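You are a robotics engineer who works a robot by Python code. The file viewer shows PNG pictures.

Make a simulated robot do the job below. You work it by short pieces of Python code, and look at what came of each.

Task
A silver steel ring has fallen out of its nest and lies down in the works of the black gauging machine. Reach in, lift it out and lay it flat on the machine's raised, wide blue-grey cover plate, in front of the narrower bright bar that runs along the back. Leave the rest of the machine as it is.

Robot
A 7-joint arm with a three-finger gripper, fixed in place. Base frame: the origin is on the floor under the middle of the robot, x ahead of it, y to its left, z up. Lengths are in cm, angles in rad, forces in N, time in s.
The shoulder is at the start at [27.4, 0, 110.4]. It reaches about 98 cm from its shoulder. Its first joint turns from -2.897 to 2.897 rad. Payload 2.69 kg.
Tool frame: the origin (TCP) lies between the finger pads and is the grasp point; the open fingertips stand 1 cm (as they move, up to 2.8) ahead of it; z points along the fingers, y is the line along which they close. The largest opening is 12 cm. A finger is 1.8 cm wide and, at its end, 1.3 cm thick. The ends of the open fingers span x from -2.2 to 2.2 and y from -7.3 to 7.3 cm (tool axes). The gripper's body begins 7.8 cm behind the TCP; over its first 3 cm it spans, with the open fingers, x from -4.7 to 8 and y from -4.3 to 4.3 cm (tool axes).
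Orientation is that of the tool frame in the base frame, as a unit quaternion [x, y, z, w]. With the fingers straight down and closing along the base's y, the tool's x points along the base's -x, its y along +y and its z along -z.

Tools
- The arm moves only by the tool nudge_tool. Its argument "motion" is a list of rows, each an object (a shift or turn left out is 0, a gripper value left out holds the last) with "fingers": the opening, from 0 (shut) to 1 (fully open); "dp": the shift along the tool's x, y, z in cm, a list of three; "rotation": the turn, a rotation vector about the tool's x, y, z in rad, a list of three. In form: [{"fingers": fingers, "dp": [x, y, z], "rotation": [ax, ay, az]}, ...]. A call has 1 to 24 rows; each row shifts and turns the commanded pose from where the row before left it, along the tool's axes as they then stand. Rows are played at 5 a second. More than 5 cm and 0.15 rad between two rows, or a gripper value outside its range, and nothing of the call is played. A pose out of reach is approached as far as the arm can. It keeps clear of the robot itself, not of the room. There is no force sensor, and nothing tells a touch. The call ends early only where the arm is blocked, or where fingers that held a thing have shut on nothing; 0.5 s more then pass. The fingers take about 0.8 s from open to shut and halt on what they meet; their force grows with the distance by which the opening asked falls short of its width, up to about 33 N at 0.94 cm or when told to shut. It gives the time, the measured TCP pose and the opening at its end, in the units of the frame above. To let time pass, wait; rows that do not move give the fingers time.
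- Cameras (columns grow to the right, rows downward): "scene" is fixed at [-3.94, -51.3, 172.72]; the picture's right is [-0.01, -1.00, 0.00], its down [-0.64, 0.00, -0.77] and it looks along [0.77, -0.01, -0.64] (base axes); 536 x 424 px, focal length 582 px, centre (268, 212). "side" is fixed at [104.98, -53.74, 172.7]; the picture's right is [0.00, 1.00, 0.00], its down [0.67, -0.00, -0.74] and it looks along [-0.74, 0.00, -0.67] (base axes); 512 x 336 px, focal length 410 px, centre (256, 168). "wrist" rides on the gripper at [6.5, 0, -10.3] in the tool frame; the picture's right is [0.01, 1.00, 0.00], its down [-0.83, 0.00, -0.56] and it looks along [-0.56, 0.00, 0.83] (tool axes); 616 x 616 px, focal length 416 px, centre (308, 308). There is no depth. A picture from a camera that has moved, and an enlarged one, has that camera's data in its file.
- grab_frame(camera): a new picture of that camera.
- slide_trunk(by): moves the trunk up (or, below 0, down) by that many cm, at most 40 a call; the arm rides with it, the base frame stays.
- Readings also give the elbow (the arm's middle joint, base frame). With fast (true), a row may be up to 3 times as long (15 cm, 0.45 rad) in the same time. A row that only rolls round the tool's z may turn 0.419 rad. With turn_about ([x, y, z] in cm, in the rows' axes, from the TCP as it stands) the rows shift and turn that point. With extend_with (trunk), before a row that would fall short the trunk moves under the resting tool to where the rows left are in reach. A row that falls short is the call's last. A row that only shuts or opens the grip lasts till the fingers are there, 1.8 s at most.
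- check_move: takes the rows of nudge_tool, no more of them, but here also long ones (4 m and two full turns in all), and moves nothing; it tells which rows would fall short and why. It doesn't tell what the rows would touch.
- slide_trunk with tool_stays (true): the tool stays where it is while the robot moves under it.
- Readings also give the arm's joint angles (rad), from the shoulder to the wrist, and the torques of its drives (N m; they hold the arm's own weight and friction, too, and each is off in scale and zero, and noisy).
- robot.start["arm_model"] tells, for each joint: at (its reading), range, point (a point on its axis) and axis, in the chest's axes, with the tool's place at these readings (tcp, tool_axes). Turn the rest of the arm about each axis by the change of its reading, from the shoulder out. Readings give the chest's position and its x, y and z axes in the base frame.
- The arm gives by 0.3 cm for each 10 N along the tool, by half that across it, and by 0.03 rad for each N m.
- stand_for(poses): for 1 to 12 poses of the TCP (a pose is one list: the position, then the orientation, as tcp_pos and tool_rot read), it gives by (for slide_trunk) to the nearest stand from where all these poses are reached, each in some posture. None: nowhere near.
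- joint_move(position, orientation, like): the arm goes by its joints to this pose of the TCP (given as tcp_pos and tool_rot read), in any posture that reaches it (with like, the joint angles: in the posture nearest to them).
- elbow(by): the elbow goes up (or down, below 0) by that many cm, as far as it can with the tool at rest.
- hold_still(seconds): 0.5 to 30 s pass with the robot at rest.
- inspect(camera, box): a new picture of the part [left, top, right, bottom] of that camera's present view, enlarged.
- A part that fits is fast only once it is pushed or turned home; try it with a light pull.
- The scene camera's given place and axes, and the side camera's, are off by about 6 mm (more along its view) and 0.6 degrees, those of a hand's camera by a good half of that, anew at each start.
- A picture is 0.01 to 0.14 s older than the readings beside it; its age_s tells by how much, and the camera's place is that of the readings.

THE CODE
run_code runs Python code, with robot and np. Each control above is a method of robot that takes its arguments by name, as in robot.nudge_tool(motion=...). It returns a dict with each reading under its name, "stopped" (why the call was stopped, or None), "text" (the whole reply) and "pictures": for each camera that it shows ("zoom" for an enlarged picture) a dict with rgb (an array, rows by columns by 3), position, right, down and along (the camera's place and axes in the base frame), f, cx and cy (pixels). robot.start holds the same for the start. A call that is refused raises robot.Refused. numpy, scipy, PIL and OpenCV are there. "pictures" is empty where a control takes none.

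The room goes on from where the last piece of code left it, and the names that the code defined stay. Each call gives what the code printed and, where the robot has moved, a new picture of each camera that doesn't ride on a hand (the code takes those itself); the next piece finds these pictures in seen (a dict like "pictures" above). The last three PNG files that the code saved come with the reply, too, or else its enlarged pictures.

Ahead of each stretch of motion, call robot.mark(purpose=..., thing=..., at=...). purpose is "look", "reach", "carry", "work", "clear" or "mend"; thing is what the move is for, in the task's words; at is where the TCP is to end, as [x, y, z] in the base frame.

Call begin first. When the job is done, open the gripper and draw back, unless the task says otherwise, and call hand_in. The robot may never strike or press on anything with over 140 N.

Request:
begin()

```text
The code runs in /workdir/runs/start0.
clock: 0.0
tcp_pos: [39.3, -32.32, 135.8]
tool_rot: [0.0, 1.0, 0.0, 0.0]
opening: 12.03
joint angles: [1.021, -0.079, -0.18, 1.48, -0.014, 1.738, -1.203]
joint torques: [-0.43, -8.63, 0.16, -8.57, -0.09, 0.14, 0.05]
elbow: [27.31, -0.86, 149.86]
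trunk travel left (down, up): [-40.1, 18.5]
chest position: [27.44, -0.08, 110.33]
chest axes: [[1.0, 0.0002, -0.0006], [-0.0002, 1.0, 0.0002], [0.0006, -0.0002, 1.0]]
at 0 s; pictures: scene, side
```

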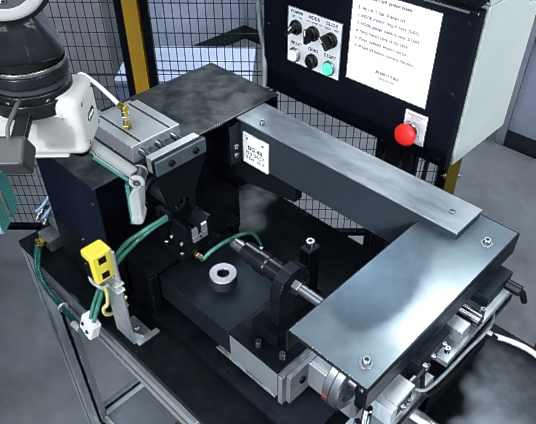

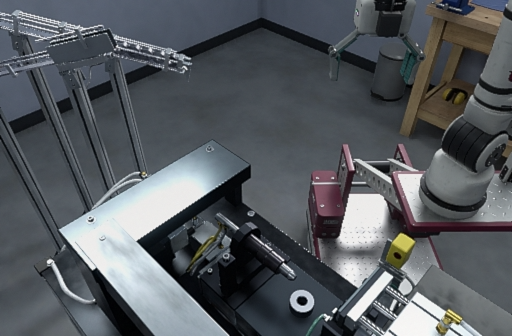

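```python
print(robot.start.keys())
print(robot.start['arm_model'])
from PIL import Image
for k,v in robot.start['pictures'].items():
    print(k,{a:b for a,b in v.items() if a!='rgb'})
z1=robot.inspect(camera='scene',box=[170,220,290,315])
z2=robot.inspect(camera='side',box=[250,265,358,336])
w0=robot.grab_frame(camera='wrist')
print(z1['text']);print(z2['text']); print(w0['text'])
Image.fromarray(z1['pictures']['zoom']['rgb']).save('a.png')
Image.fromarray(z2['pictures']['zoom']['rgb']).save('b.png')
Image.fromarray(w0['pictures']['wrist']['rgb']).save('c.png')
```

```text
dict_keys(['stopped', 'text', 'clock', 'tcp_pos', 'tool_rot', 'opening', 'joint angles', 'joint torques', 'elbow', 'trunk travel left (down, up)', 'chest position', 'chest axes', 'pictures', 'arm_model'])
{'at': [1.02102, -0.07854, -0.18012, 1.48004, -0.01414, 1.73887, -1.20323], 'range': [[-2.86234, 2.86234], [-1.46608, 2.05949], [-2.56563, 2.56563], [0.03491, 2.56563], [-2.86234, 2.86234], [-2.00713, 2.00713], [-3.00197, 3.00197]], 'point': [[-0.06, 0.02, -15.64], [-0.07, 0.02, 0.14], [-0.56, 0.81, 11.87], [-0.31, -0.93, 39.54], [3.35, -10.58, 45.2], [11.73, -32.34, 49.17], [11.73, -32.34, 42.17]], 'axis': [[0.0006, -0.0002, -1.0], [0.8527, 0.5225, 0.0004], [-0.0416, 0.0671, 0.9969], [0.9321, 0.3618, 0.0145], [0.3544, -0.9199, 0.1677], [0.9331, 0.3596, 0.0005], [0.0007, -0.0002, -1.0]], 'slides': [False, False, False, False, False, False, False], 'tcp': [11.75, -32.34, 25.63], 'tool_axes': [[-1.0, -0.0003, -0.0007], [-0.0003, 1.0, -0.0002], [0.0007, -0.0002, -1.0]]}
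scene {'position': array([ -3.94, -51.3 , 172.72]), 'right': array([-0.0076, -1.    ,  0.    ]), 'down': array([-0.6412,  0.0049, -0.7673]), 'along': array([ 0.7673, -0.0059, -0.6412]), 'f': 582.5, 'cx': 268.0, 'cy': 212.0, 'age_s': 0.089}
wrist {'position': array([ 32.74, -32.29, 145.97]), 'right': array([-5.5e-03,  1.0e+00, -8.0e-04]), 'down': array([0.8312, 0.0051, 0.556 ]), 'along': array([ 0.556 ,  0.0025, -0.8312]), 'f': 415.9, 'cx': 308.0, 'cy': 308.0, 'age_s': 0.045}
side {'position': array([104.98, -53.74, 172.7 ]), 'right': array([0.0039, 1.    , 0.    ]), 'down': array([ 0.6705, -0.0026, -0.7419]), 'along': array([-0.7419,  0.0029, -0.6705]), 'f': 410.3, 'cx': 256.0, 'cy': 168.0, 'age_s': 0.05}
4.46 times; it has an f, cx and cy of its own
4.73 times; it has an f, cx and cy of its own
taken
at 0 s; pictures: a.png, b.png, c.png
```

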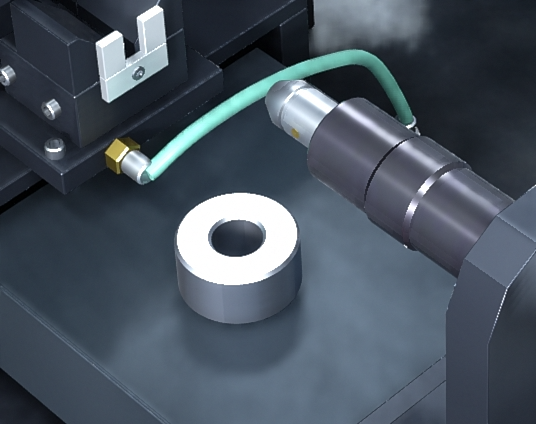

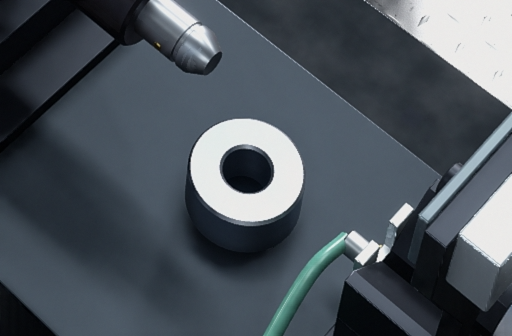

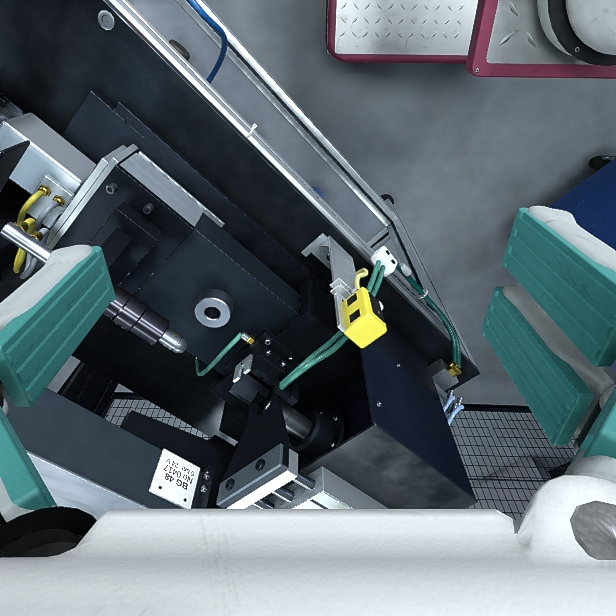

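```python
def ray(p,u,v):
    d=np.array(p['along'])+np.array(p['right'])*(u-p['cx'])/p['f']+np.array(p['down'])*(v-p['cy'])/p['f']
    return np.array(p['position'],float), d/np.linalg.norm(d)
def tri(obs):
    A=np.zeros((3,3));b=np.zeros(3);R=[]
    for p,u,v in obs:
        o,d=ray(p,u,v);M=np.eye(3)-np.outer(d,d);A+=M;b+=M@o;R.append((o,M))
    x=np.linalg.solve(A,b)
    return x.round(2),[round(float(np.linalg.norm(M@(x-o))),2) for o,M in R]
def proj(p,x):
    d=np.array(x,float)-p['position'];z=d@p['along']
    return np.array([p['cx']+p['f']*(d@p['right'])/z,p['cy']+p['f']*(d@p['down'])/z])
def onz(p,u,v,z):
    o,d=ray(p,u,v);return o+d*(z-o[2])/d[2]
def zoom(cam,box,name):
    p=robot.inspect(camera=cam,box=box)['pictures']['zoom'];Image.fromarray(p['rgb']).save(name);return p
Z1=z1['pictures']['zoom'];Z2=z2['pictures']['zoom'];W0=w0['pictures']['wrist']
S0=robot.start['pictures']['scene'];D0=robot.start['pictures']['side']
Z3=zoom('wrist',[140,240,290,390],'c.png')
print(tri([(Z1,237.5,237),(Z2,247,169)]))
print(tri([(Z1,237.5,237),(Z2,247,169),(W0,212,312)]))
Image.fromarray(S0['rgb']).resize((1340,1060),Image.LANCZOS).save('a.png')
Image.fromarray(D0['rgb']).resize((1280,840),Image.LANCZOS).save('b.png')
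```

```text
(array([ 64.39, -44.6 , 102.29]), [0.29, 0.29])
(array([ 63.92, -44.58, 101.77]), [0.78, 0.28, 0.76])
at 0 s; pictures: c.png, a.png, b.png
```

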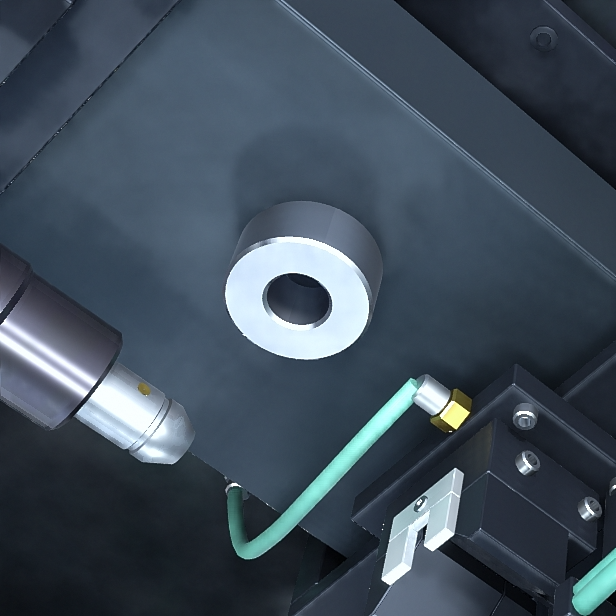

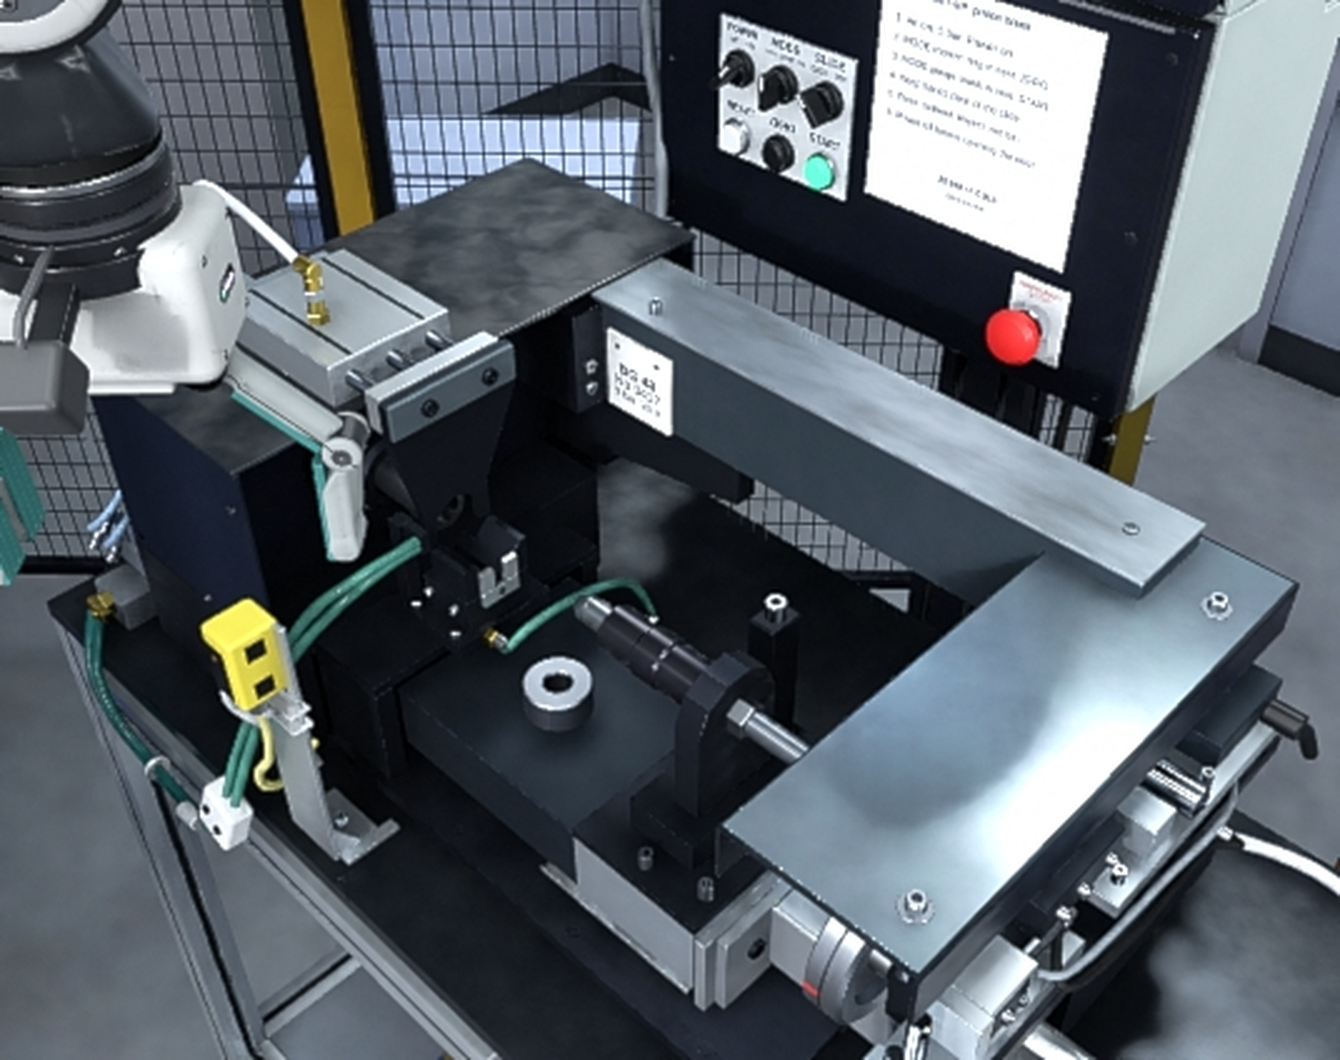

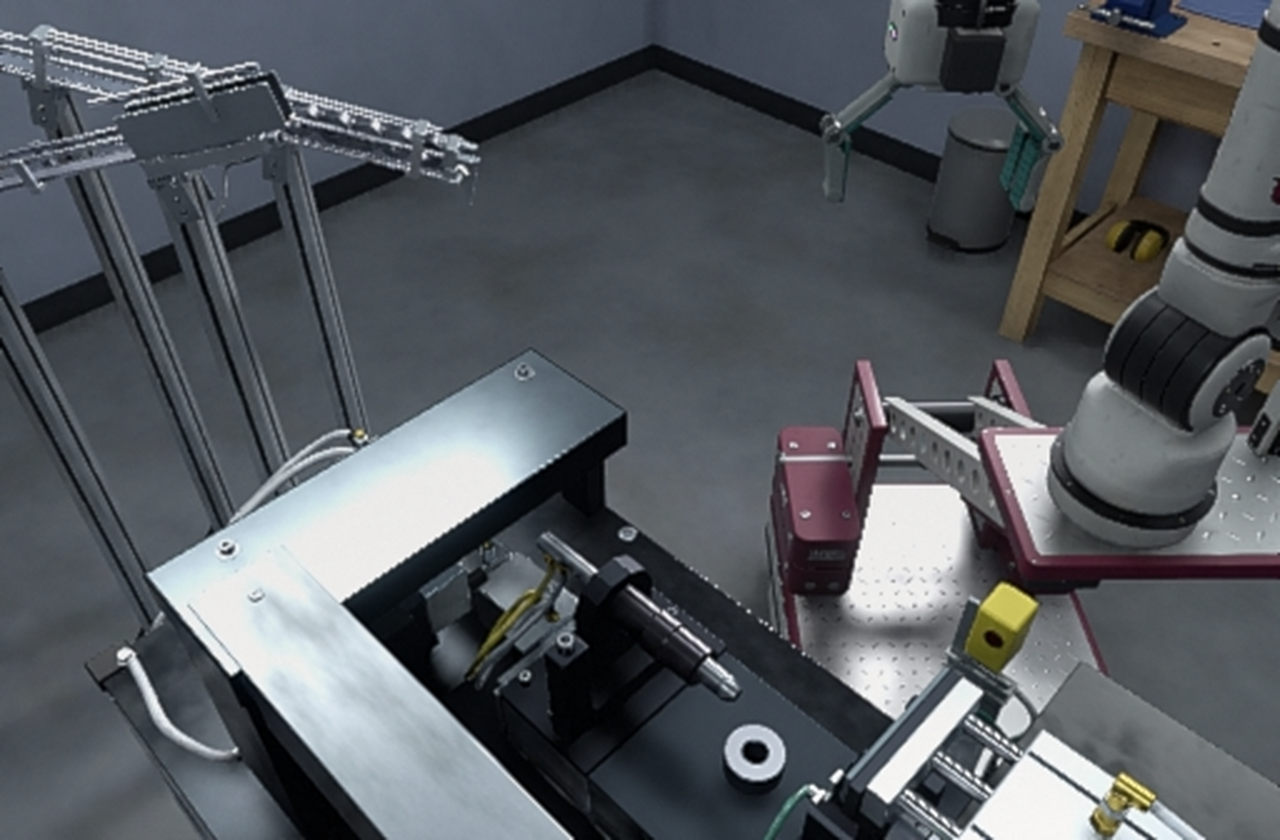

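```python
Z4=zoom('scene',[275,195,536,402],'a.png')
Z5=zoom('side',[45,130,265,275],'b.png')
Z6=zoom('side',[200,205,400,336],'c.png')
```

```text
at 0 s; pictures: a.png, b.png, c.png
```

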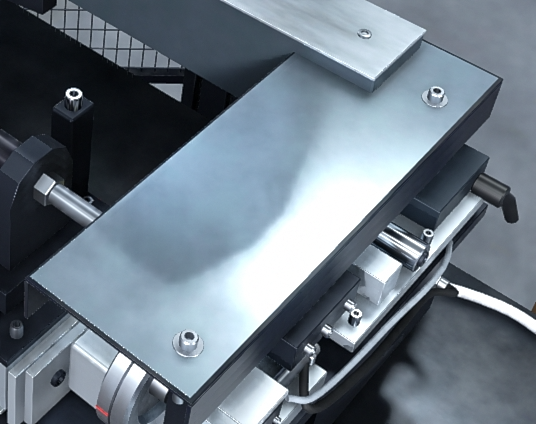

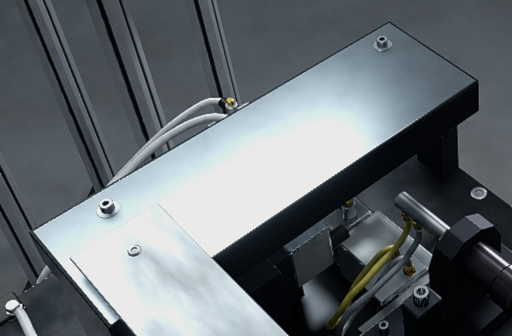

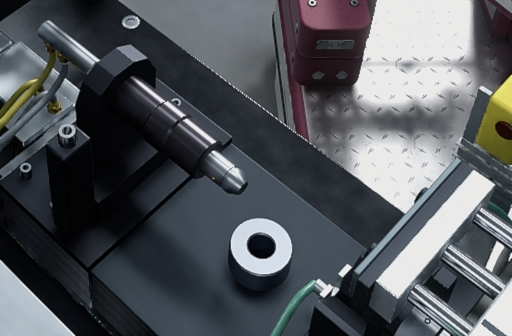

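```python
Z7=zoom('scene',[130,120,340,286],'a.png')
Z8=zoom('wrist',[0,130,310,440],'b.png')
Z9=zoom('wrist',[140,220,440,520],'c.png')
```

```text
at 0 s; pictures: a.png, b.png, c.png
```

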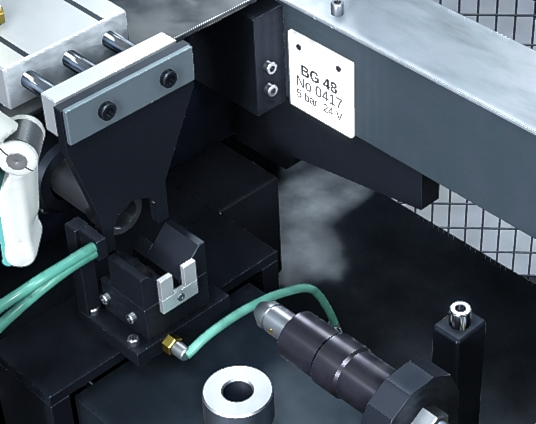

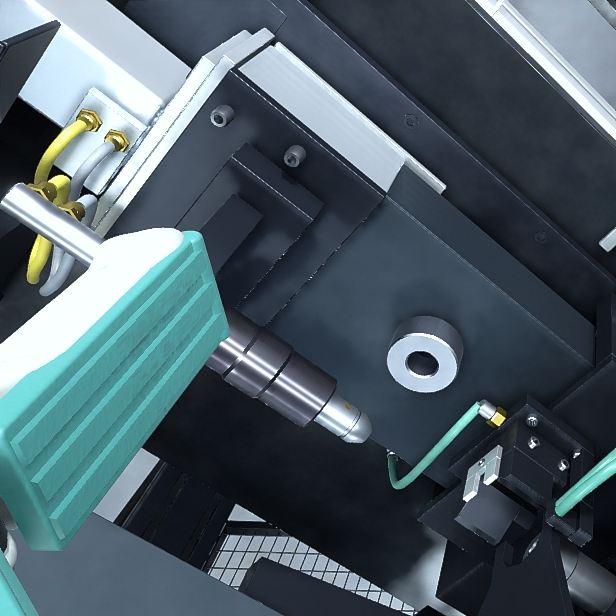

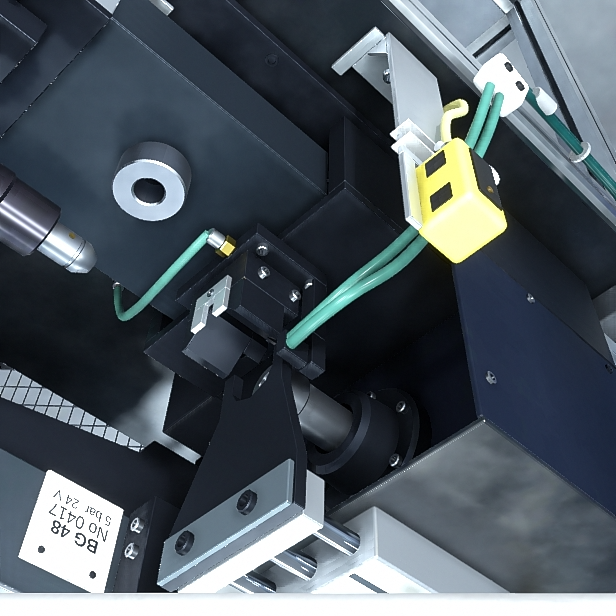

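```python
pts={
'ring':[(Z1,237.5,237),(Z2,247,169),(Z3,297.5,298.5)],
'plateFL':[(Z4,30,277),(Z5,478,81)],
'plateFR':[(Z4,192,400),(Z5,390,21)],
'plateBR':[(Z4,502,78),(Z5,32,231)],
'boltF':[(Z4,189,338),(Z5,382,40)],
'boltB':[(Z4,436,91),(Z5,106,203)],
'barbolt':[(Z4,364,33),(Z5,134,249)],
'barcorner':[(Z4,375,81),(Z5,159,205)],
'barcorner2':[(Z4,426,31),(Z5,71,257)],
'post':[(Z4,74,95),(Z6,67,131)],
'tip':[(Z1,272,96),(Z2,213,63),(Z3,188,445)],
'hosefit':[(Z1,147,177),(Z2,346,238),(Z3,415,386)],
'fork screw':[(Z1,138,73),(Z3,421,503)],
'b1':[(Z1,54,146),(Z3,525,420)],
'b2':[(Z1,49,111),(Z3,531,462)],
'slideA':[(Z7,108,111),(Z9,246,503)],
'slideB':[(Z7,169,78),(Z9,184,544)],
'label1':[(Z7,298,46),(Z9,93,575)],
'label2':[(Z7,338,69),(Z9,41,550)],
'c1':[(Z7,272,68),(Z9,131,551)],
'c2':[(Z7,272,91),(Z9,136,525)],
'slideTopL':[(Z7,42,94),(Z6,494,183),(Z9,323,527)],
'slideTopR':[(Z7,163,32),(Z6,397,299)],
}
for k,v in pts.items(): print(k,*tri(v))
```

```text
ring [ 63.96 -44.57 101.79] [0.74, 0.29, 0.71]
plateFL [ 41.35 -54.39 116.05] [0.18, 0.18]
plateFR [ 32.84 -62.87 116.19] [0.2, 0.2]
plateBR [ 58.6  -88.26 116.27] [0.05, 0.05]
boltF [ 36.45 -63.22 116.76] [0.28, 0.28]
boltB [ 56.54 -82.92 117.02] [0.19, 0.19]
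barbolt [ 61.72 -79.09 117.94] [0.22, 0.22]
barcorner [ 57.08 -78.68 117.44] [0.11, 0.11]
barcorner2 [ 62.19 -83.66 117.67] [0.12, 0.12]
post [ 61.39 -58.57 112.26] [0.29, 0.29]
tip [ 63.84 -46.26 109.13] [0.75, 0.39, 0.65]
hosefit [ 67.08 -41.01 102.04] [0.67, 0.27, 0.6]
fork screw [ 67.47 -40.47 107.18] [0.55, 0.55]
b1 [ 65.48 -37.38 105.49] [0.47, 0.47]
b2 [ 66.48 -37.18 106.31] [0.49, 0.49]
slideA [ 69.92 -37.03 120.15] [0.58, 0.58]
slideB [ 73.59 -40.44 120.03] [0.61, 0.61]
label1 [ 84.92 -48.21 114.98] [0.71, 0.71]
label2 [ 82.04 -51.01 115.01] [0.65, 0.65]
c1 [ 85.35 -46.26 112.93] [0.65, 0.65]
c2 [ 84.79 -46.2  111.34] [0.63, 0.63]
slideTopL [ 71.03 -33.21 120.62] [0.66, 0.31, 0.51]
slideTopR [ 78.26 -40.09 121.1 ] [0.39, 0.39]
at 0 s; pictures: none, as the robot has not moved
```

```python
G1=zoom('side',[305,0,445,92],'a.png')
G2=zoom('scene',[0,0,304,240],'b.png')
G3=zoom('scene',[60,220,318,424],'c.png')
for n in 'abc':
    im=Image.open(n+'.png');im.resize((im.width*2,im.height*2),Image.LANCZOS).save(n+'.png')
```

```text
at 0 s; pictures: a.png, b.png, c.png
```

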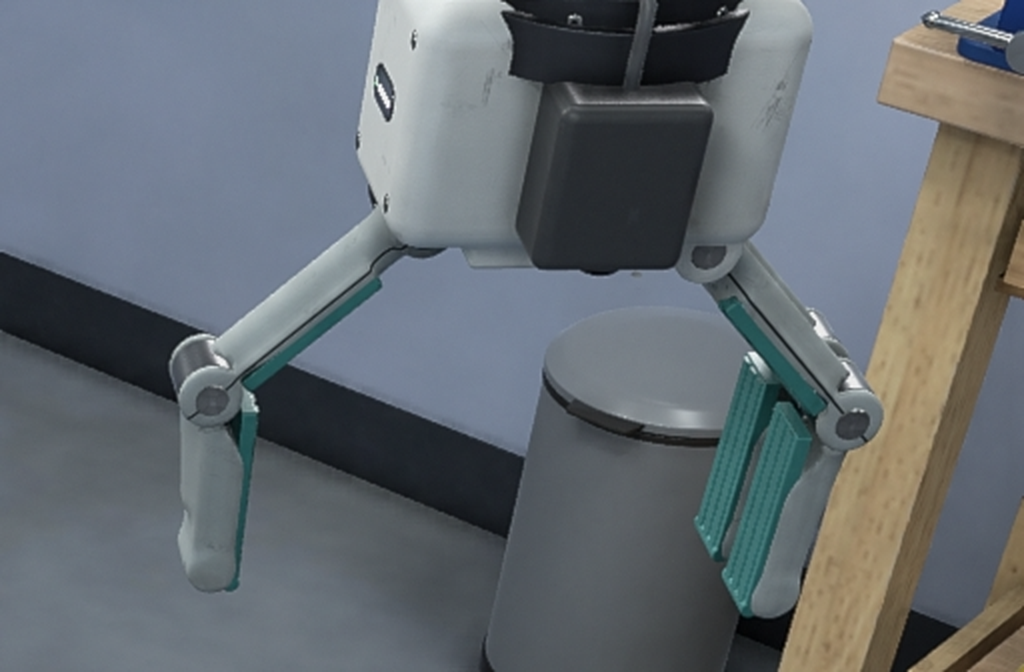

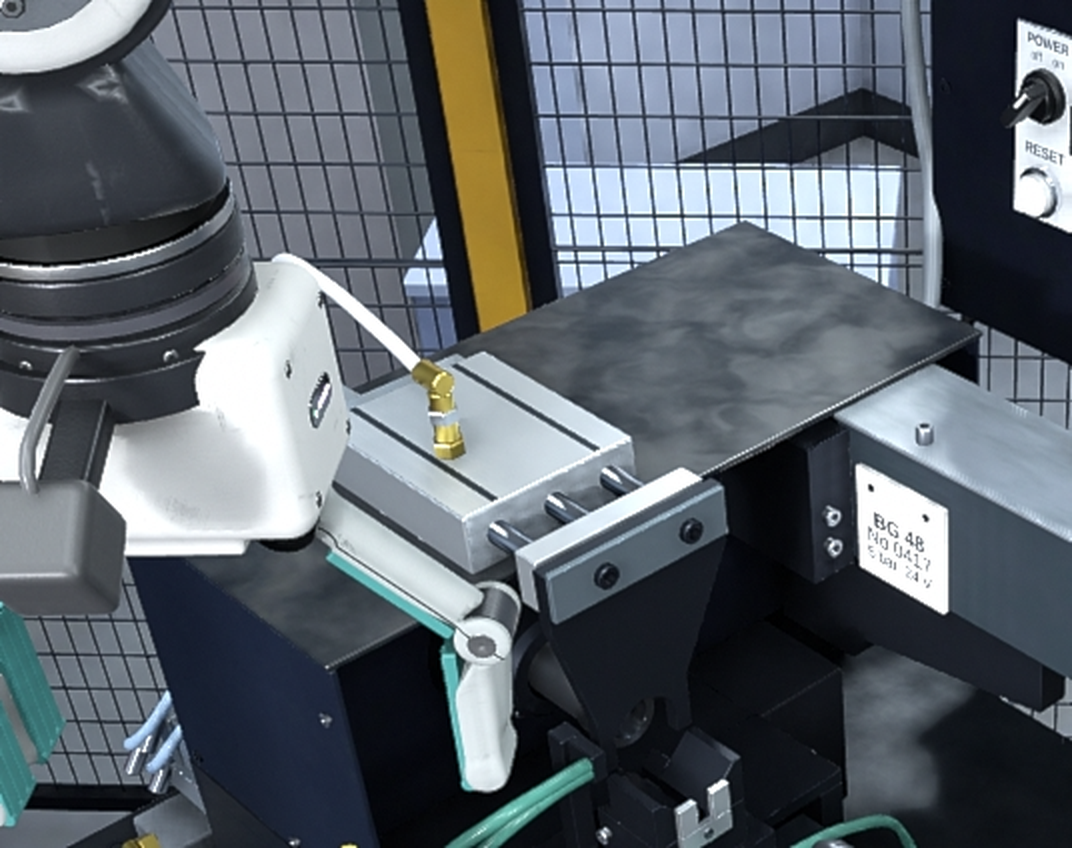

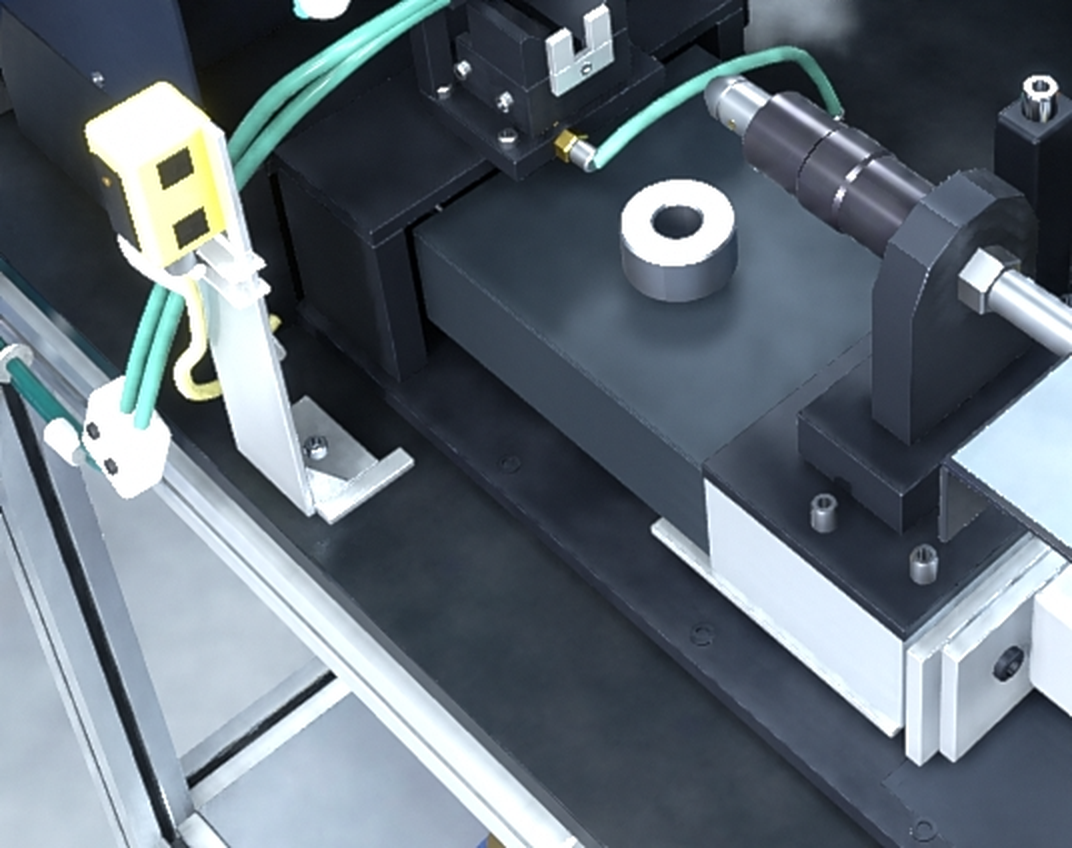

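```python
from scipy.spatial.transform import Rotation as Rot
from scipy.optimize import least_squares
for p in (S0,Z1,Z4,Z7,G2,G3): p['cam']='scene'
for p in (D0,Z2,Z5,Z6,G1): p['cam']='side'
for p in (W0,Z3,Z8,Z9): p['cam']='wrist'
pts.update({
'blockcorner':[(G3,705/2,466/2),(Z8,387,194)],
'sc1':[(G3,823/2,501/2),(Z8,292,159)],
'sc2':[(G3,924/2,553/2),(Z8,219,119)],
'sunk1':[(G3,702/2,633/2),(Z8,411,121)],
'sunk2':[(G3,511/2,463/2),(Z8,541,237)],
'blueScrew':[(G2,325/2,720/2),(Z9,491,377)],
'blueCorner':[(G2,331/2,668/2),(Z9,481,418)],
'yel1':[(G3,176/2,168/2),(Z9,441,196)],
'yel2':[(G3,191/2,227/2),(Z9,435,163)],
'tabcorner':[(G3,372/2,240/2),(Z9,345,180)],
'footcorner':[(G3,799/2,413/2),(Z8,313,219)],
'footcorner2':[(G3,903/2,494/2),(Z8,232,156)],
})
CI={'scene':0,'side':1,'wrist':2}
def corr(p,c):
    k=c[6*CI[p['cam']]:6*CI[p['cam']]+6]
    R=np.array([p['right'],p['down'],p['along']]).T
    q=dict(p);q['position']=p['position']+R@k[:3]
    R2=R@Rot.from_rotvec(k[3:]).as_matrix()
    q['right'],q['down'],q['along']=R2.T
    return q
sig=np.array([.4,.4,.7,.007,.007,.007]*2+[.22,.22,.4,.004,.004,.004])
def BA(pts,loose=('tip','hosefit','slideTopL','slideTopR'),extra=None):
    names=list(pts)
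    x0=np.concatenate([np.zeros(18)]+[tri(pts[n])[0] for n in names])
    def res(x):
        c=x[:18];P=dict(zip(names,x[18:].reshape(-1,3)));r=list(c/sig);cache={}
        for n in names:
            for p,u,v in pts[n]:
                if id(p) not in cache: cache[id(p)]=corr(p,c)
                q=cache[id(p)]
                r+=list((proj(q,P[n])-[u,v])/(4 if n in loose else 1.2))
        for a,b in [('plateFL','plateFR'),('plateFR','plateBR'),('boltF','boltB'),('sunk1','sunk2'),('sc1','sc2'),('slideA','slideB'),('label1','label2')]:
            r.append((P[a][2]-P[b][2])/0.05)
        if extra: r+=extra(c,P)
        return np.array(r)
    s=least_squares(res,x0,loss='soft_l1')
    cov=np.linalg.inv(s.jac.T@s.jac)
    return s.x[:18],dict(zip(names,s.x[18:].reshape(-1,3))),s,dict(zip(names,np.sqrt(np.diag(cov))[18:].reshape(-1,3)))
C,P,s,SD=BA(pts)
np.set_printoptions(precision=3,suppress=True)
print(C.reshape(3,6),s.cost)
Bv=P['plateBR']-P['plateFR'];Bv[2]=0;Bv/=np.linalg.norm(Bv);Lv=np.array([-Bv[1],Bv[0],0]);print(Bv,Lv)
def mach(x): d=np.array(x)-P['ring'];return np.array([d@Bv,d@Lv,x[2]])
for n in P: print(n,P[n].round(2),'BLz',mach(P[n]).round(2),'sd',SD[n].round(2),[ (proj(corr(p,C),P[n])-[u,v]).round(1).tolist() for p,u,v in pts[n]])
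def onx(p,u,v,x):
    o,d=ray(p,u,v);return o+d*(x-o[0])/d[0]
T0=np.array(robot.start['tcp_pos'])
g=corr(G1,C)
for n,u,v,x in [('knuckle1',211,401,40.2),('tip1',238,590,40.2),('padtop1',256,412,40.2),('knuckle2',853,425,41.5),('base2',707,257,41.5),('tip2',742,616,41.5),('bodyL',392,243,42),('bodyR',765,238,42),('bodyRtop',812,20,42)]:
    print(n,onx(g,u/2,v/2,x)-T0)
g=corr(G2,C)
for n,u,v,x in [('knuckle1',483,645,38.4),('tip1',465,791,38.4),('body',320,535,36.8),('cam',125,520,33),('cam',113,612,31.5)]:
    print(n,onx(g,u/2,v/2,x)-T0)
```

```text
[[ 0.047  0.806 -0.669 -0.004  0.004  0.006]
 [ 0.194 -0.069  0.176 -0.     0.001  0.002]
 [-0.041  0.175  0.114  0.     0.001 -0.002]] 11.995671394244393
[ 0.706 -0.709  0.   ] [0.709 0.706 0.   ]
ring [ 63.72 -44.58 101.23] BLz [  0.     0.   101.23] sd [0.38 0.27 0.59] [[-0.1, 0.2], [-0.3, -0.1], [0.1, 0.3]]
plateFL [ 40.37 -54.4  115.29] BLz [ -9.52 -23.47 115.29] sd [0.35 0.28 0.51] [[-0.6, -0.2], [-1.0, -0.5]]
plateFR [ 31.78 -62.91 115.3 ] BLz [ -9.55 -35.56 115.3 ] sd [0.36 0.32 0.51] [[-0.0, 0.4], [-0.1, 1.2]]
plateBR [ 57.51 -88.75 115.3 ] BLz [ 26.91 -35.56 115.3 ] sd [0.39 0.52 0.51] [[-0.7, 0.0], [-0.8, -0.6]]
boltF [ 35.34 -63.22 116.01] BLz [ -6.82 -33.26 116.01] sd [0.36 0.32 0.51] [[0.6, -0.3], [1.4, -0.2]]
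boltB [ 55.46 -83.33 116.02] BLz [ 21.63 -33.19 116.02] sd [0.38 0.48 0.51] [[0.6, 0.0], [0.7, 0.6]]
barbolt [ 60.72 -79.48 116.95] BLz [ 22.61 -26.75 116.95] sd [0.38 0.44 0.49] [[0.7, -0.2], [0.8, 0.2]]
barcorner [ 56.03 -79.04 116.5 ] BLz [ 18.99 -29.76 116.5 ] sd [0.37 0.44 0.49] [[-0.6, 0.2], [-0.7, -0.2]]
barcorner2 [ 61.17 -84.11 116.67] BLz [ 26.21 -29.7  116.67] sd [0.39 0.48 0.49] [[-0.2, 0.1], [-0.2, -0.1]]
post [ 60.56 -58.7  111.29] BLz [  7.77 -12.2  111.29] sd [0.36 0.31 0.51] [[0.4, -0.0], [0.4, 0.0]]
tip [ 63.6  -46.26 108.65] BLz [  1.1   -1.27 108.65] sd [0.38 0.27 0.53] [[1.1, -0.7], [3.6, 0.5], [-1.2, -0.9]]
hosefit [ 66.86 -41.02 101.52] BLz [ -0.3    4.74 101.52] sd [0.41 0.28 0.61] [[1.5, -2.8], [-0.5, -0.1], [1.7, -2.0]]
fork screw [ 69.29 -40.67 104.6 ] BLz [  1.16   6.71 104.6 ] sd [0.44 0.27 0.6 ] [[-0.1, 0.2], [-0.1, 0.1]]
b1 [ 67.51 -37.42 102.52] BLz [ -2.4    7.74 102.52] sd [0.44 0.27 0.63] [[0.4, -0.9], [0.4, -0.7]]
b2 [ 68.54 -37.21 103.39] BLz [ -1.82   8.63 103.39] sd [0.45 0.27 0.62] [[0.3, -0.7], [0.3, -0.6]]
slideA [ 70.93 -37.12 118.87] BLz [ -0.2   10.38 118.87] sd [0.49 0.26 0.5 ] [[-0.0, -0.0], [-0.0, -0.0]]
slideB [ 74.49 -40.63 118.87] BLz [  4.8   10.43 118.87] sd [0.51 0.27 0.5 ] [[0.0, 0.1], [0.0, 0.1]]
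label1 [ 86.13 -48.59 113.6 ] BLz [ 18.66  13.05 113.6 ] sd [0.61 0.31 0.57] [[-0.0, 0.9], [-0.0, 0.7]]
label2 [ 83.25 -51.47 113.6 ] BLz [ 18.66   8.98 113.6 ] sd [0.58 0.32 0.57] [[0.1, -0.3], [0.1, -0.2]]
c1 [ 86.71 -46.62 111.43] BLz [ 17.66  14.85 111.43] sd [0.69 0.31 0.63] [[-0.0, -0.1], [-0.0, -0.1]]
c2 [ 86.25 -46.57 109.72] BLz [ 17.31  14.57 109.72] sd [0.69 0.31 0.65] [[-0.0, -0.4], [-0.0, -0.3]]
slideTopL [ 70.82 -33.2  120.28] BLz [ -3.05  13.07 120.28] sd [0.43 0.28 0.46] [[-0.5, -0.1], [0.7, 0.0], [-1.0, -0.3]]
slideTopR [ 77.79 -40.1  120.25] BLz [  6.75  13.13 120.25] sd [0.46 0.3  0.5 ] [[0.2, 0.0], [0.2, -0.0]]
blockcorner [ 52.92 -45.9   98.98] BLz [-6.69 -8.58 98.98] sd [0.4  0.28 0.71] [[-1.0, 1.6], [-0.8, 1.0]]
sc1 [ 50.08 -50.48 100.62] BLz [ -5.45 -13.82 100.62] sd [0.35 0.28 0.59] [[0.2, 0.3], [0.2, 0.1]]
sc2 [ 47.78 -54.06 100.62] BLz [ -4.53 -17.98 100.62] sd [0.35 0.29 0.59] [[-0.2, -0.3], [-0.1, -0.2]]
sunk1 [ 50.78 -45.62  91.54] BLz [-8.39 -9.89 91.54] sd [0.37 0.28 0.7 ] [[0.2, -0.1], [0.2, -0.1]]
sunk2 [ 59.23 -37.31  91.54] BLz [-8.32  1.95 91.54] sd [0.41 0.28 0.7 ] [[-0.1, -0.1], [-0.1, -0.0]]
blueScrew [ 66.94 -24.3  113.91] BLz [-12.09  16.6  113.91] sd [0.84 0.35 0.84] [[-0.2, 0.3], [-0.1, 0.2]]
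blueCorner [ 66.32 -25.34 117.26] BLz [-11.8   15.42 117.26] sd [0.88 0.34 0.81] [[-0.3, 1.1], [-0.2, 0.5]]
yel1 [ 57.14 -27.4  111.11] BLz [-16.82   7.47 111.11] sd [0.46 0.28 0.64] [[-0.0, 0.0], [-0.0, 0.0]]
yel2 [ 57.07 -27.43 108.16] BLz [-16.84   7.4  108.16] sd [0.45 0.28 0.66] [[0.3, -0.2], [0.2, -0.1]]
tabcorner [ 63.07 -32.16 100.93] BLz [ -9.26   8.31 100.93] sd [0.54 0.28 0.78] [[-0.8, 0.9], [-0.6, 0.7]]
footcorner [ 53.27 -49.58 101.74] BLz [ -3.83 -10.92 101.74] sd [0.37 0.28 0.61] [[-0.1, 0.2], [-0.1, 0.2]]
footcorner2 [ 49.51 -53.35 101.71] BLz [ -3.81 -16.25 101.71] sd [0.35 0.29 0.6 ] [[-0.1, 0.2], [-0.1, 0.1]]
knuckle1 [ 0.9   -7.632  4.263]
tip1 [ 0.9   -6.345 -0.722]
padtop1 [ 0.9   -6.545  3.981]
knuckle2 [2.2   6.948 4.258]
base2 [2.2   2.627 8.304]
tip2 [ 2.2    5.616 -0.734]
bodyL [ 2.7   -4.526  8.876]
bodyR [2.7   3.604 8.957]
bodyRtop [ 2.7    3.404 13.656]
knuckle1 [-0.9   -7.377  3.894]
tip1 [-0.9   -6.122 -1.218]
body [-2.5   -4.348  8.511]
cam [-6.3   -1.501 11.526]
cam [-7.8   -1.313 10.129]
at 0 s; pictures: none, as the robot has not moved
```

```python
import cv2
from PIL import ImageDraw
def ringedge(p,seed,thr=170):
    g=p['rgb'].min(axis=2);m=(g>thr).astype(np.uint8)
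    n,l=cv2.connectedComponents(m);mm=(l==l[seed[1],seed[0]]).astype(np.uint8)
    cs,h=cv2.findContours(mm,cv2.RETR_CCOMP,cv2.CHAIN_APPROX_NONE)
    cs=sorted(cs,key=len,reverse=True)
    return [c[:,0,:].astype(float) for c in cs[:2]]
def fitc(p,c,z):
    X=np.array([onz(p,u,v,z)[:2] for u,v in c])
    s=least_squares(lambda a:np.linalg.norm(X-a[:2],axis=1)-a[2],[*X.mean(0),2],loss='soft_l1',f_scale=.02);return s.x
for p,sd in [(Z1,(195,240)),(Z2,(205,170)),(Z3,(245,300))]:
    print([fitc(corr(p,C),c,P['ring'][2]) for c in ringedge(p,sd)])
def circ(c,r,a=np.array([1,0,0]),b=np.array([0,1,0])):
    t=np.linspace(0,2*np.pi,60);return [np.array(c)+r*(np.cos(k)*a+np.sin(k)*b) for k in t]
def overlay(p,curves,name,k=2):
    q=corr(p,C);im=Image.fromarray(p['rgb']);im=im.resize((im.width*k,im.height*k),Image.LANCZOS);d=ImageDraw.Draw(im)
    for c in curves: d.line([tuple(k*(proj(q,x)+.5)) for x in c],fill=(255,0,0),width=1)
    im.save(name)
Zv=np.array([0,0,1.])
cur=[circ(P['ring'],2.35),circ(P['ring']-2.4*Zv,2.35),circ(P['tip']-1.1*Lv,.9,Bv,Zv),circ(P['tip']-3*Lv,1.55,Bv,Zv)]
overlay(Z1,cur,'a.png');overlay(Z2,cur,'b.png');overlay(Z3,cur,'c.png')
# hose
from scipy.ndimage import distance_transform_edt
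def green(p):
    a=p['rgb'].astype(int);return (a[...,1]-a[...,0]>30)&(a[...,1]>a[...,2])
q1,q2,q3=[corr(p,C) for p in (Z1,Z2,Z3)]
d2=distance_transform_edt(green(Z2));d3=distance_transform_edt(green(Z3));g1=green(Z1)
for u in range(160,370,15):
    v=np.where(g1[:,u])[0].mean();out=[]
    for q,d in ((q2,d2),(q3,d3)):
        best=(0,None)
        for z in np.arange(98,106,.05):
            x=onz(q1,u,v,z);a,b=proj(q,x).round().astype(int)
            if 0<=b<d.shape[0] and 0<=a<d.shape[1] and d[b,a]>best[0]: best=(d[b,a],mach(x))
        out.append(best[1])
    print(u,out)
```

```text
[array([ 63.696, -44.548,   2.344]), array([ 63.717, -44.544,   1.046])]
[array([ 63.699, -44.589,   2.257]), array([ 63.695, -44.591,   1.123])]
[array([ 63.74 , -44.582,   2.307]), array([ 63.762, -44.597,   1.08 ])]
160 [array([  0.379,   4.821, 101.7  ]), array([  0.596,   5.109, 101.35 ])]
175 [array([  1.095,   4.726, 102.   ]), array([  1.412,   5.139, 101.5  ])]
190 [array([  1.895,   4.743, 102.1  ]), array([  2.154,   5.073, 101.7  ])]
205 [array([  2.795,   4.878, 102.05 ]), array([  2.762,   4.836, 102.1  ])]
220 [array([  3.689,   5.004, 101.9  ]), array([  3.689,   5.004, 101.9  ])]
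235 [array([  4.607,   5.149, 101.7  ]), array([  4.607,   5.149, 101.7  ])]
250 [None, array([  5.55 ,   5.314, 101.45 ])]
265 [None, array([  6.571,   5.559, 101.05 ])]
280 [None, array([  7.478,   5.646, 101.   ])]
295 [None, array([  8.631,   6.022, 100.25 ])]
310 [None, array([ 9.742,  6.329, 99.55 ])]
325 [None, array([10.888,  6.653, 98.85 ])]
340 [None, array([11.914,  6.826, 98.3  ])]
355 [None, array([12.582,  6.603, 98.15 ])]
at 0 s; pictures: a.png, b.png, c.png
```

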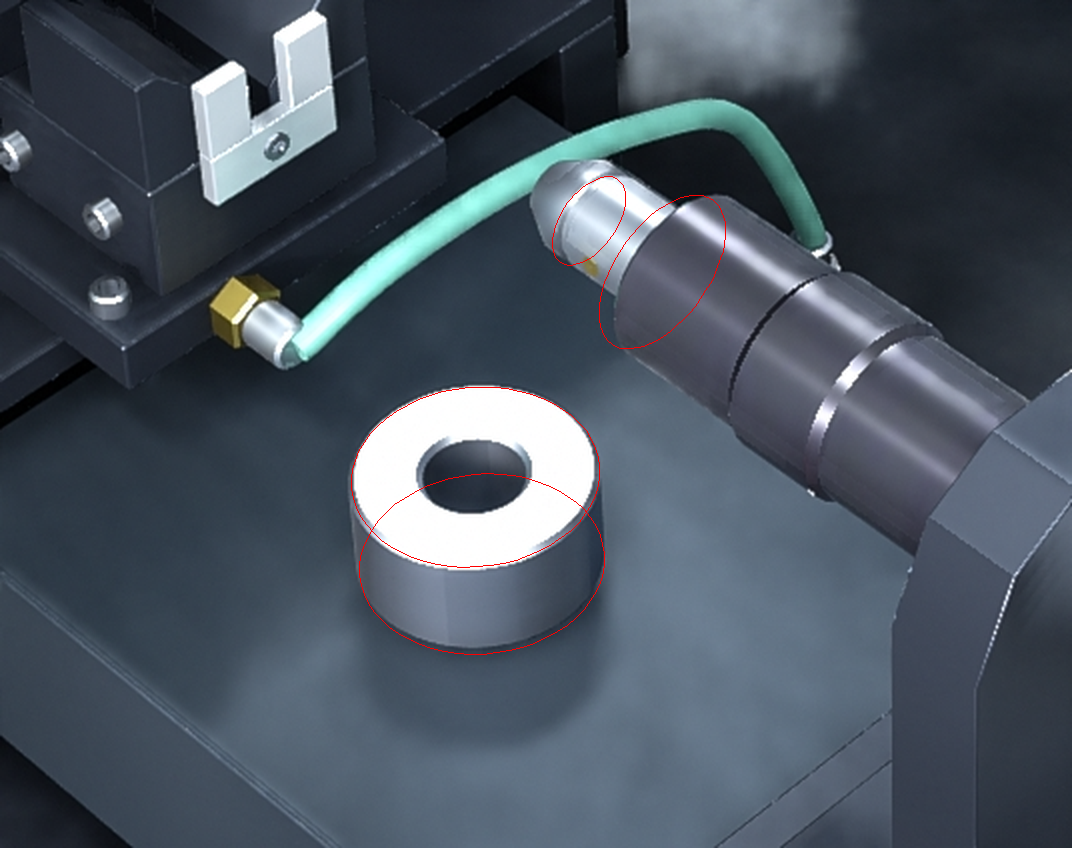

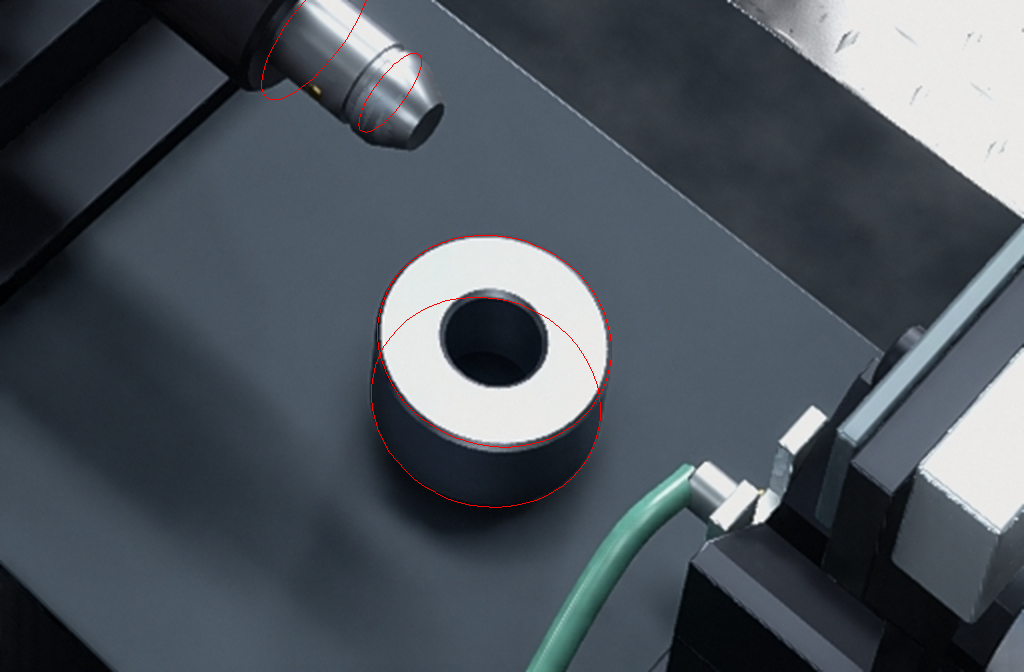

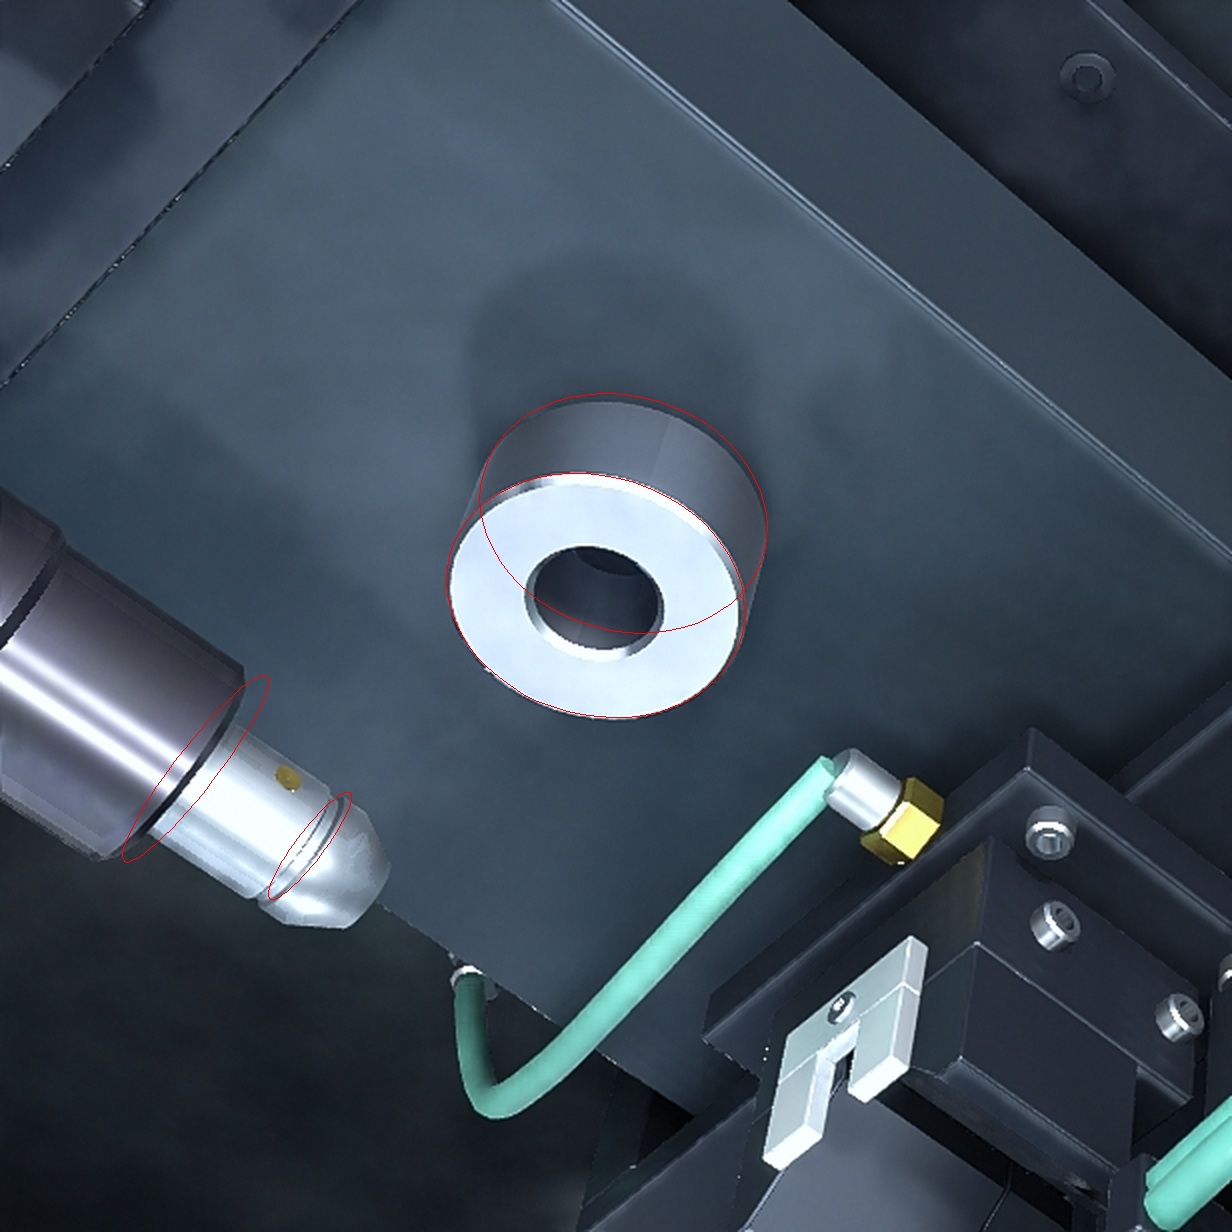

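```python
th=np.radians(23)
zt=np.sin(th)*Bv-np.cos(th)*Zv; yt=Lv.copy(); xt=np.cross(yt,zt)
RG=Rot.from_matrix(np.array([xt,yt,zt]).T)
def graspTCP(ringtop): return np.array(ringtop)-0.5*Zv-2.25*zt
PG=graspTCP(P['ring']); PRE=PG-13*zt-0.2*Lv
place=P['ring']+4.5*Bv-29.5*Lv; place[2]=P['plateFL'][2]+2.2
PP=graspTCP(place)
print(PG,PRE,PP,RG.as_quat(), 'lowest finger corner',(PG+2.8*zt+2.2*xt)[2])
def rows_from(p0,R0,poses):
    rows=[];p=np.array(p0,float);R=R0
    for q,Rq,f in poses:
        r={'dp':R.inv().apply(np.array(q)-p).tolist(),'rotation':(R.inv()*Rq).as_rotvec().tolist()}
        if f is not None: r['fingers']=float(f)
        rows.append(r);p=np.array(q,float);R=Rq
    return rows
R0=Rot.from_quat(robot.start['tool_rot'])
UP=PG-21*zt
print(robot.check_move(motion=rows_from(T0,R0,[(PRE,RG,.5),(PG,RG,None),(UP,RG,None),(PP+4*Zv,RG,None),(PP,RG,None),(PP-12*zt,RG,None)]))['text'])
```

```text
[ 63.096 -43.961 102.804] [ 59.369 -40.503 114.77 ] [ 45.369 -67.966 119.064] [ 0.376  0.905 -0.076  0.184] lowest finger corner 99.36678612773433
every row is in reach
at 0 s; pictures: scene, side
```

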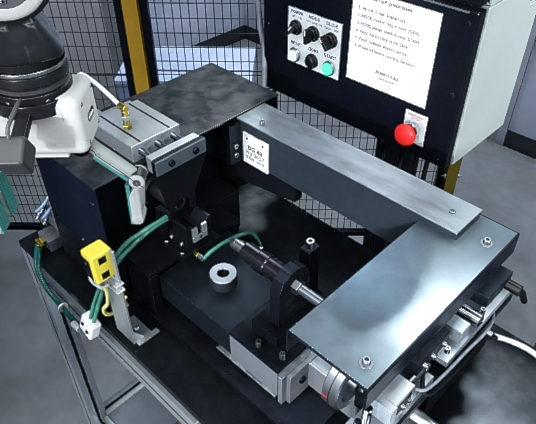

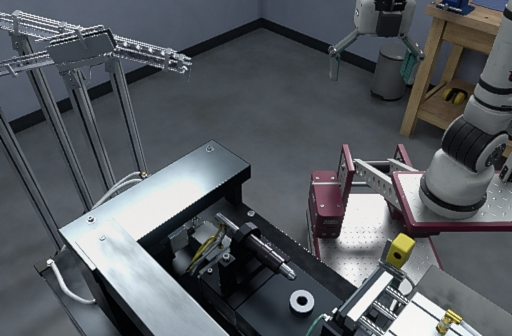

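```python
def bez(cp,t):
    cp=[np.array(c,float) for c in cp]
    while len(cp)>1: cp=[(1-t)*a+t*b for a,b in zip(cp,cp[1:])]
    return cp[0]
def ease(t): return t*t*(3-2*t)
def along(cp,n):
    T=np.linspace(0,1,400);X=np.array([bez(cp,t) for t in T]);S=np.r_[0,np.cumsum(np.linalg.norm(np.diff(X,axis=0),axis=1))];S/=S[-1]
    return [(bez(cp,np.interp(ease(i/n),S,T)),ease(i/n)) for i in range(1,n+1)]
PRE=PG-12*zt-0.2*Lv
rv=(R0.inv()*RG).as_rotvec()
poses=[(x,R0*Rot.from_rotvec(rv*s),1-s*(1-6.1/12)) for x,s in along([T0,PRE-11*zt,PRE],13)]
rows=rows_from(T0,R0,poses)
print(max(np.linalg.norm(r['dp']) for r in rows),max(np.linalg.norm(r['rotation']) for r in rows))
robot.mark(purpose='reach',thing='silver steel ring',at=PRE.round(2).tolist())
r1=robot.nudge_tool(motion=rows);print(r1['text'],PRE)
W1=robot.grab_frame(camera='wrist')['pictures']['wrist'];W1['cam']='wrist'
cur=[circ(P['ring'],2.3),circ(P['ring']-2.2*Zv,2.4),circ(P['tip']-1.1*Lv,1,Bv,Zv)]
overlay(W1,cur,'a.png')
```

```text
3.638330051155955 0.10123119208679865
clock: 3.6
tcp_pos: [59.62, -40.67, 113.94]
tool_rot: [0.375, 0.905, -0.075, 0.183]
opening: 6.11
joint angles: [0.85, 0.164, -0.089, 1.89, 0.115, 0.695, -0.222]
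joint torques: [-0.72, -14.63, -0.23, -9.3, -0.04, -0.54, 0.08]
elbow: [33.73, -8.06, 148.45]
joints allow a turn about the tool's z of: [3.316, -2.967]
trunk travel left (down, up): [-40.1, 18.5]
chest position: [27.45, -0.1, 110.33]
chest axes: [[1.0, 0.0, -0.0007], [0.0, 1.0, 0.0004], [0.0007, -0.0004, 1.0]] [ 59.645 -40.78  113.85 ]
at 4 s; pictures: scene, side, a.png
```

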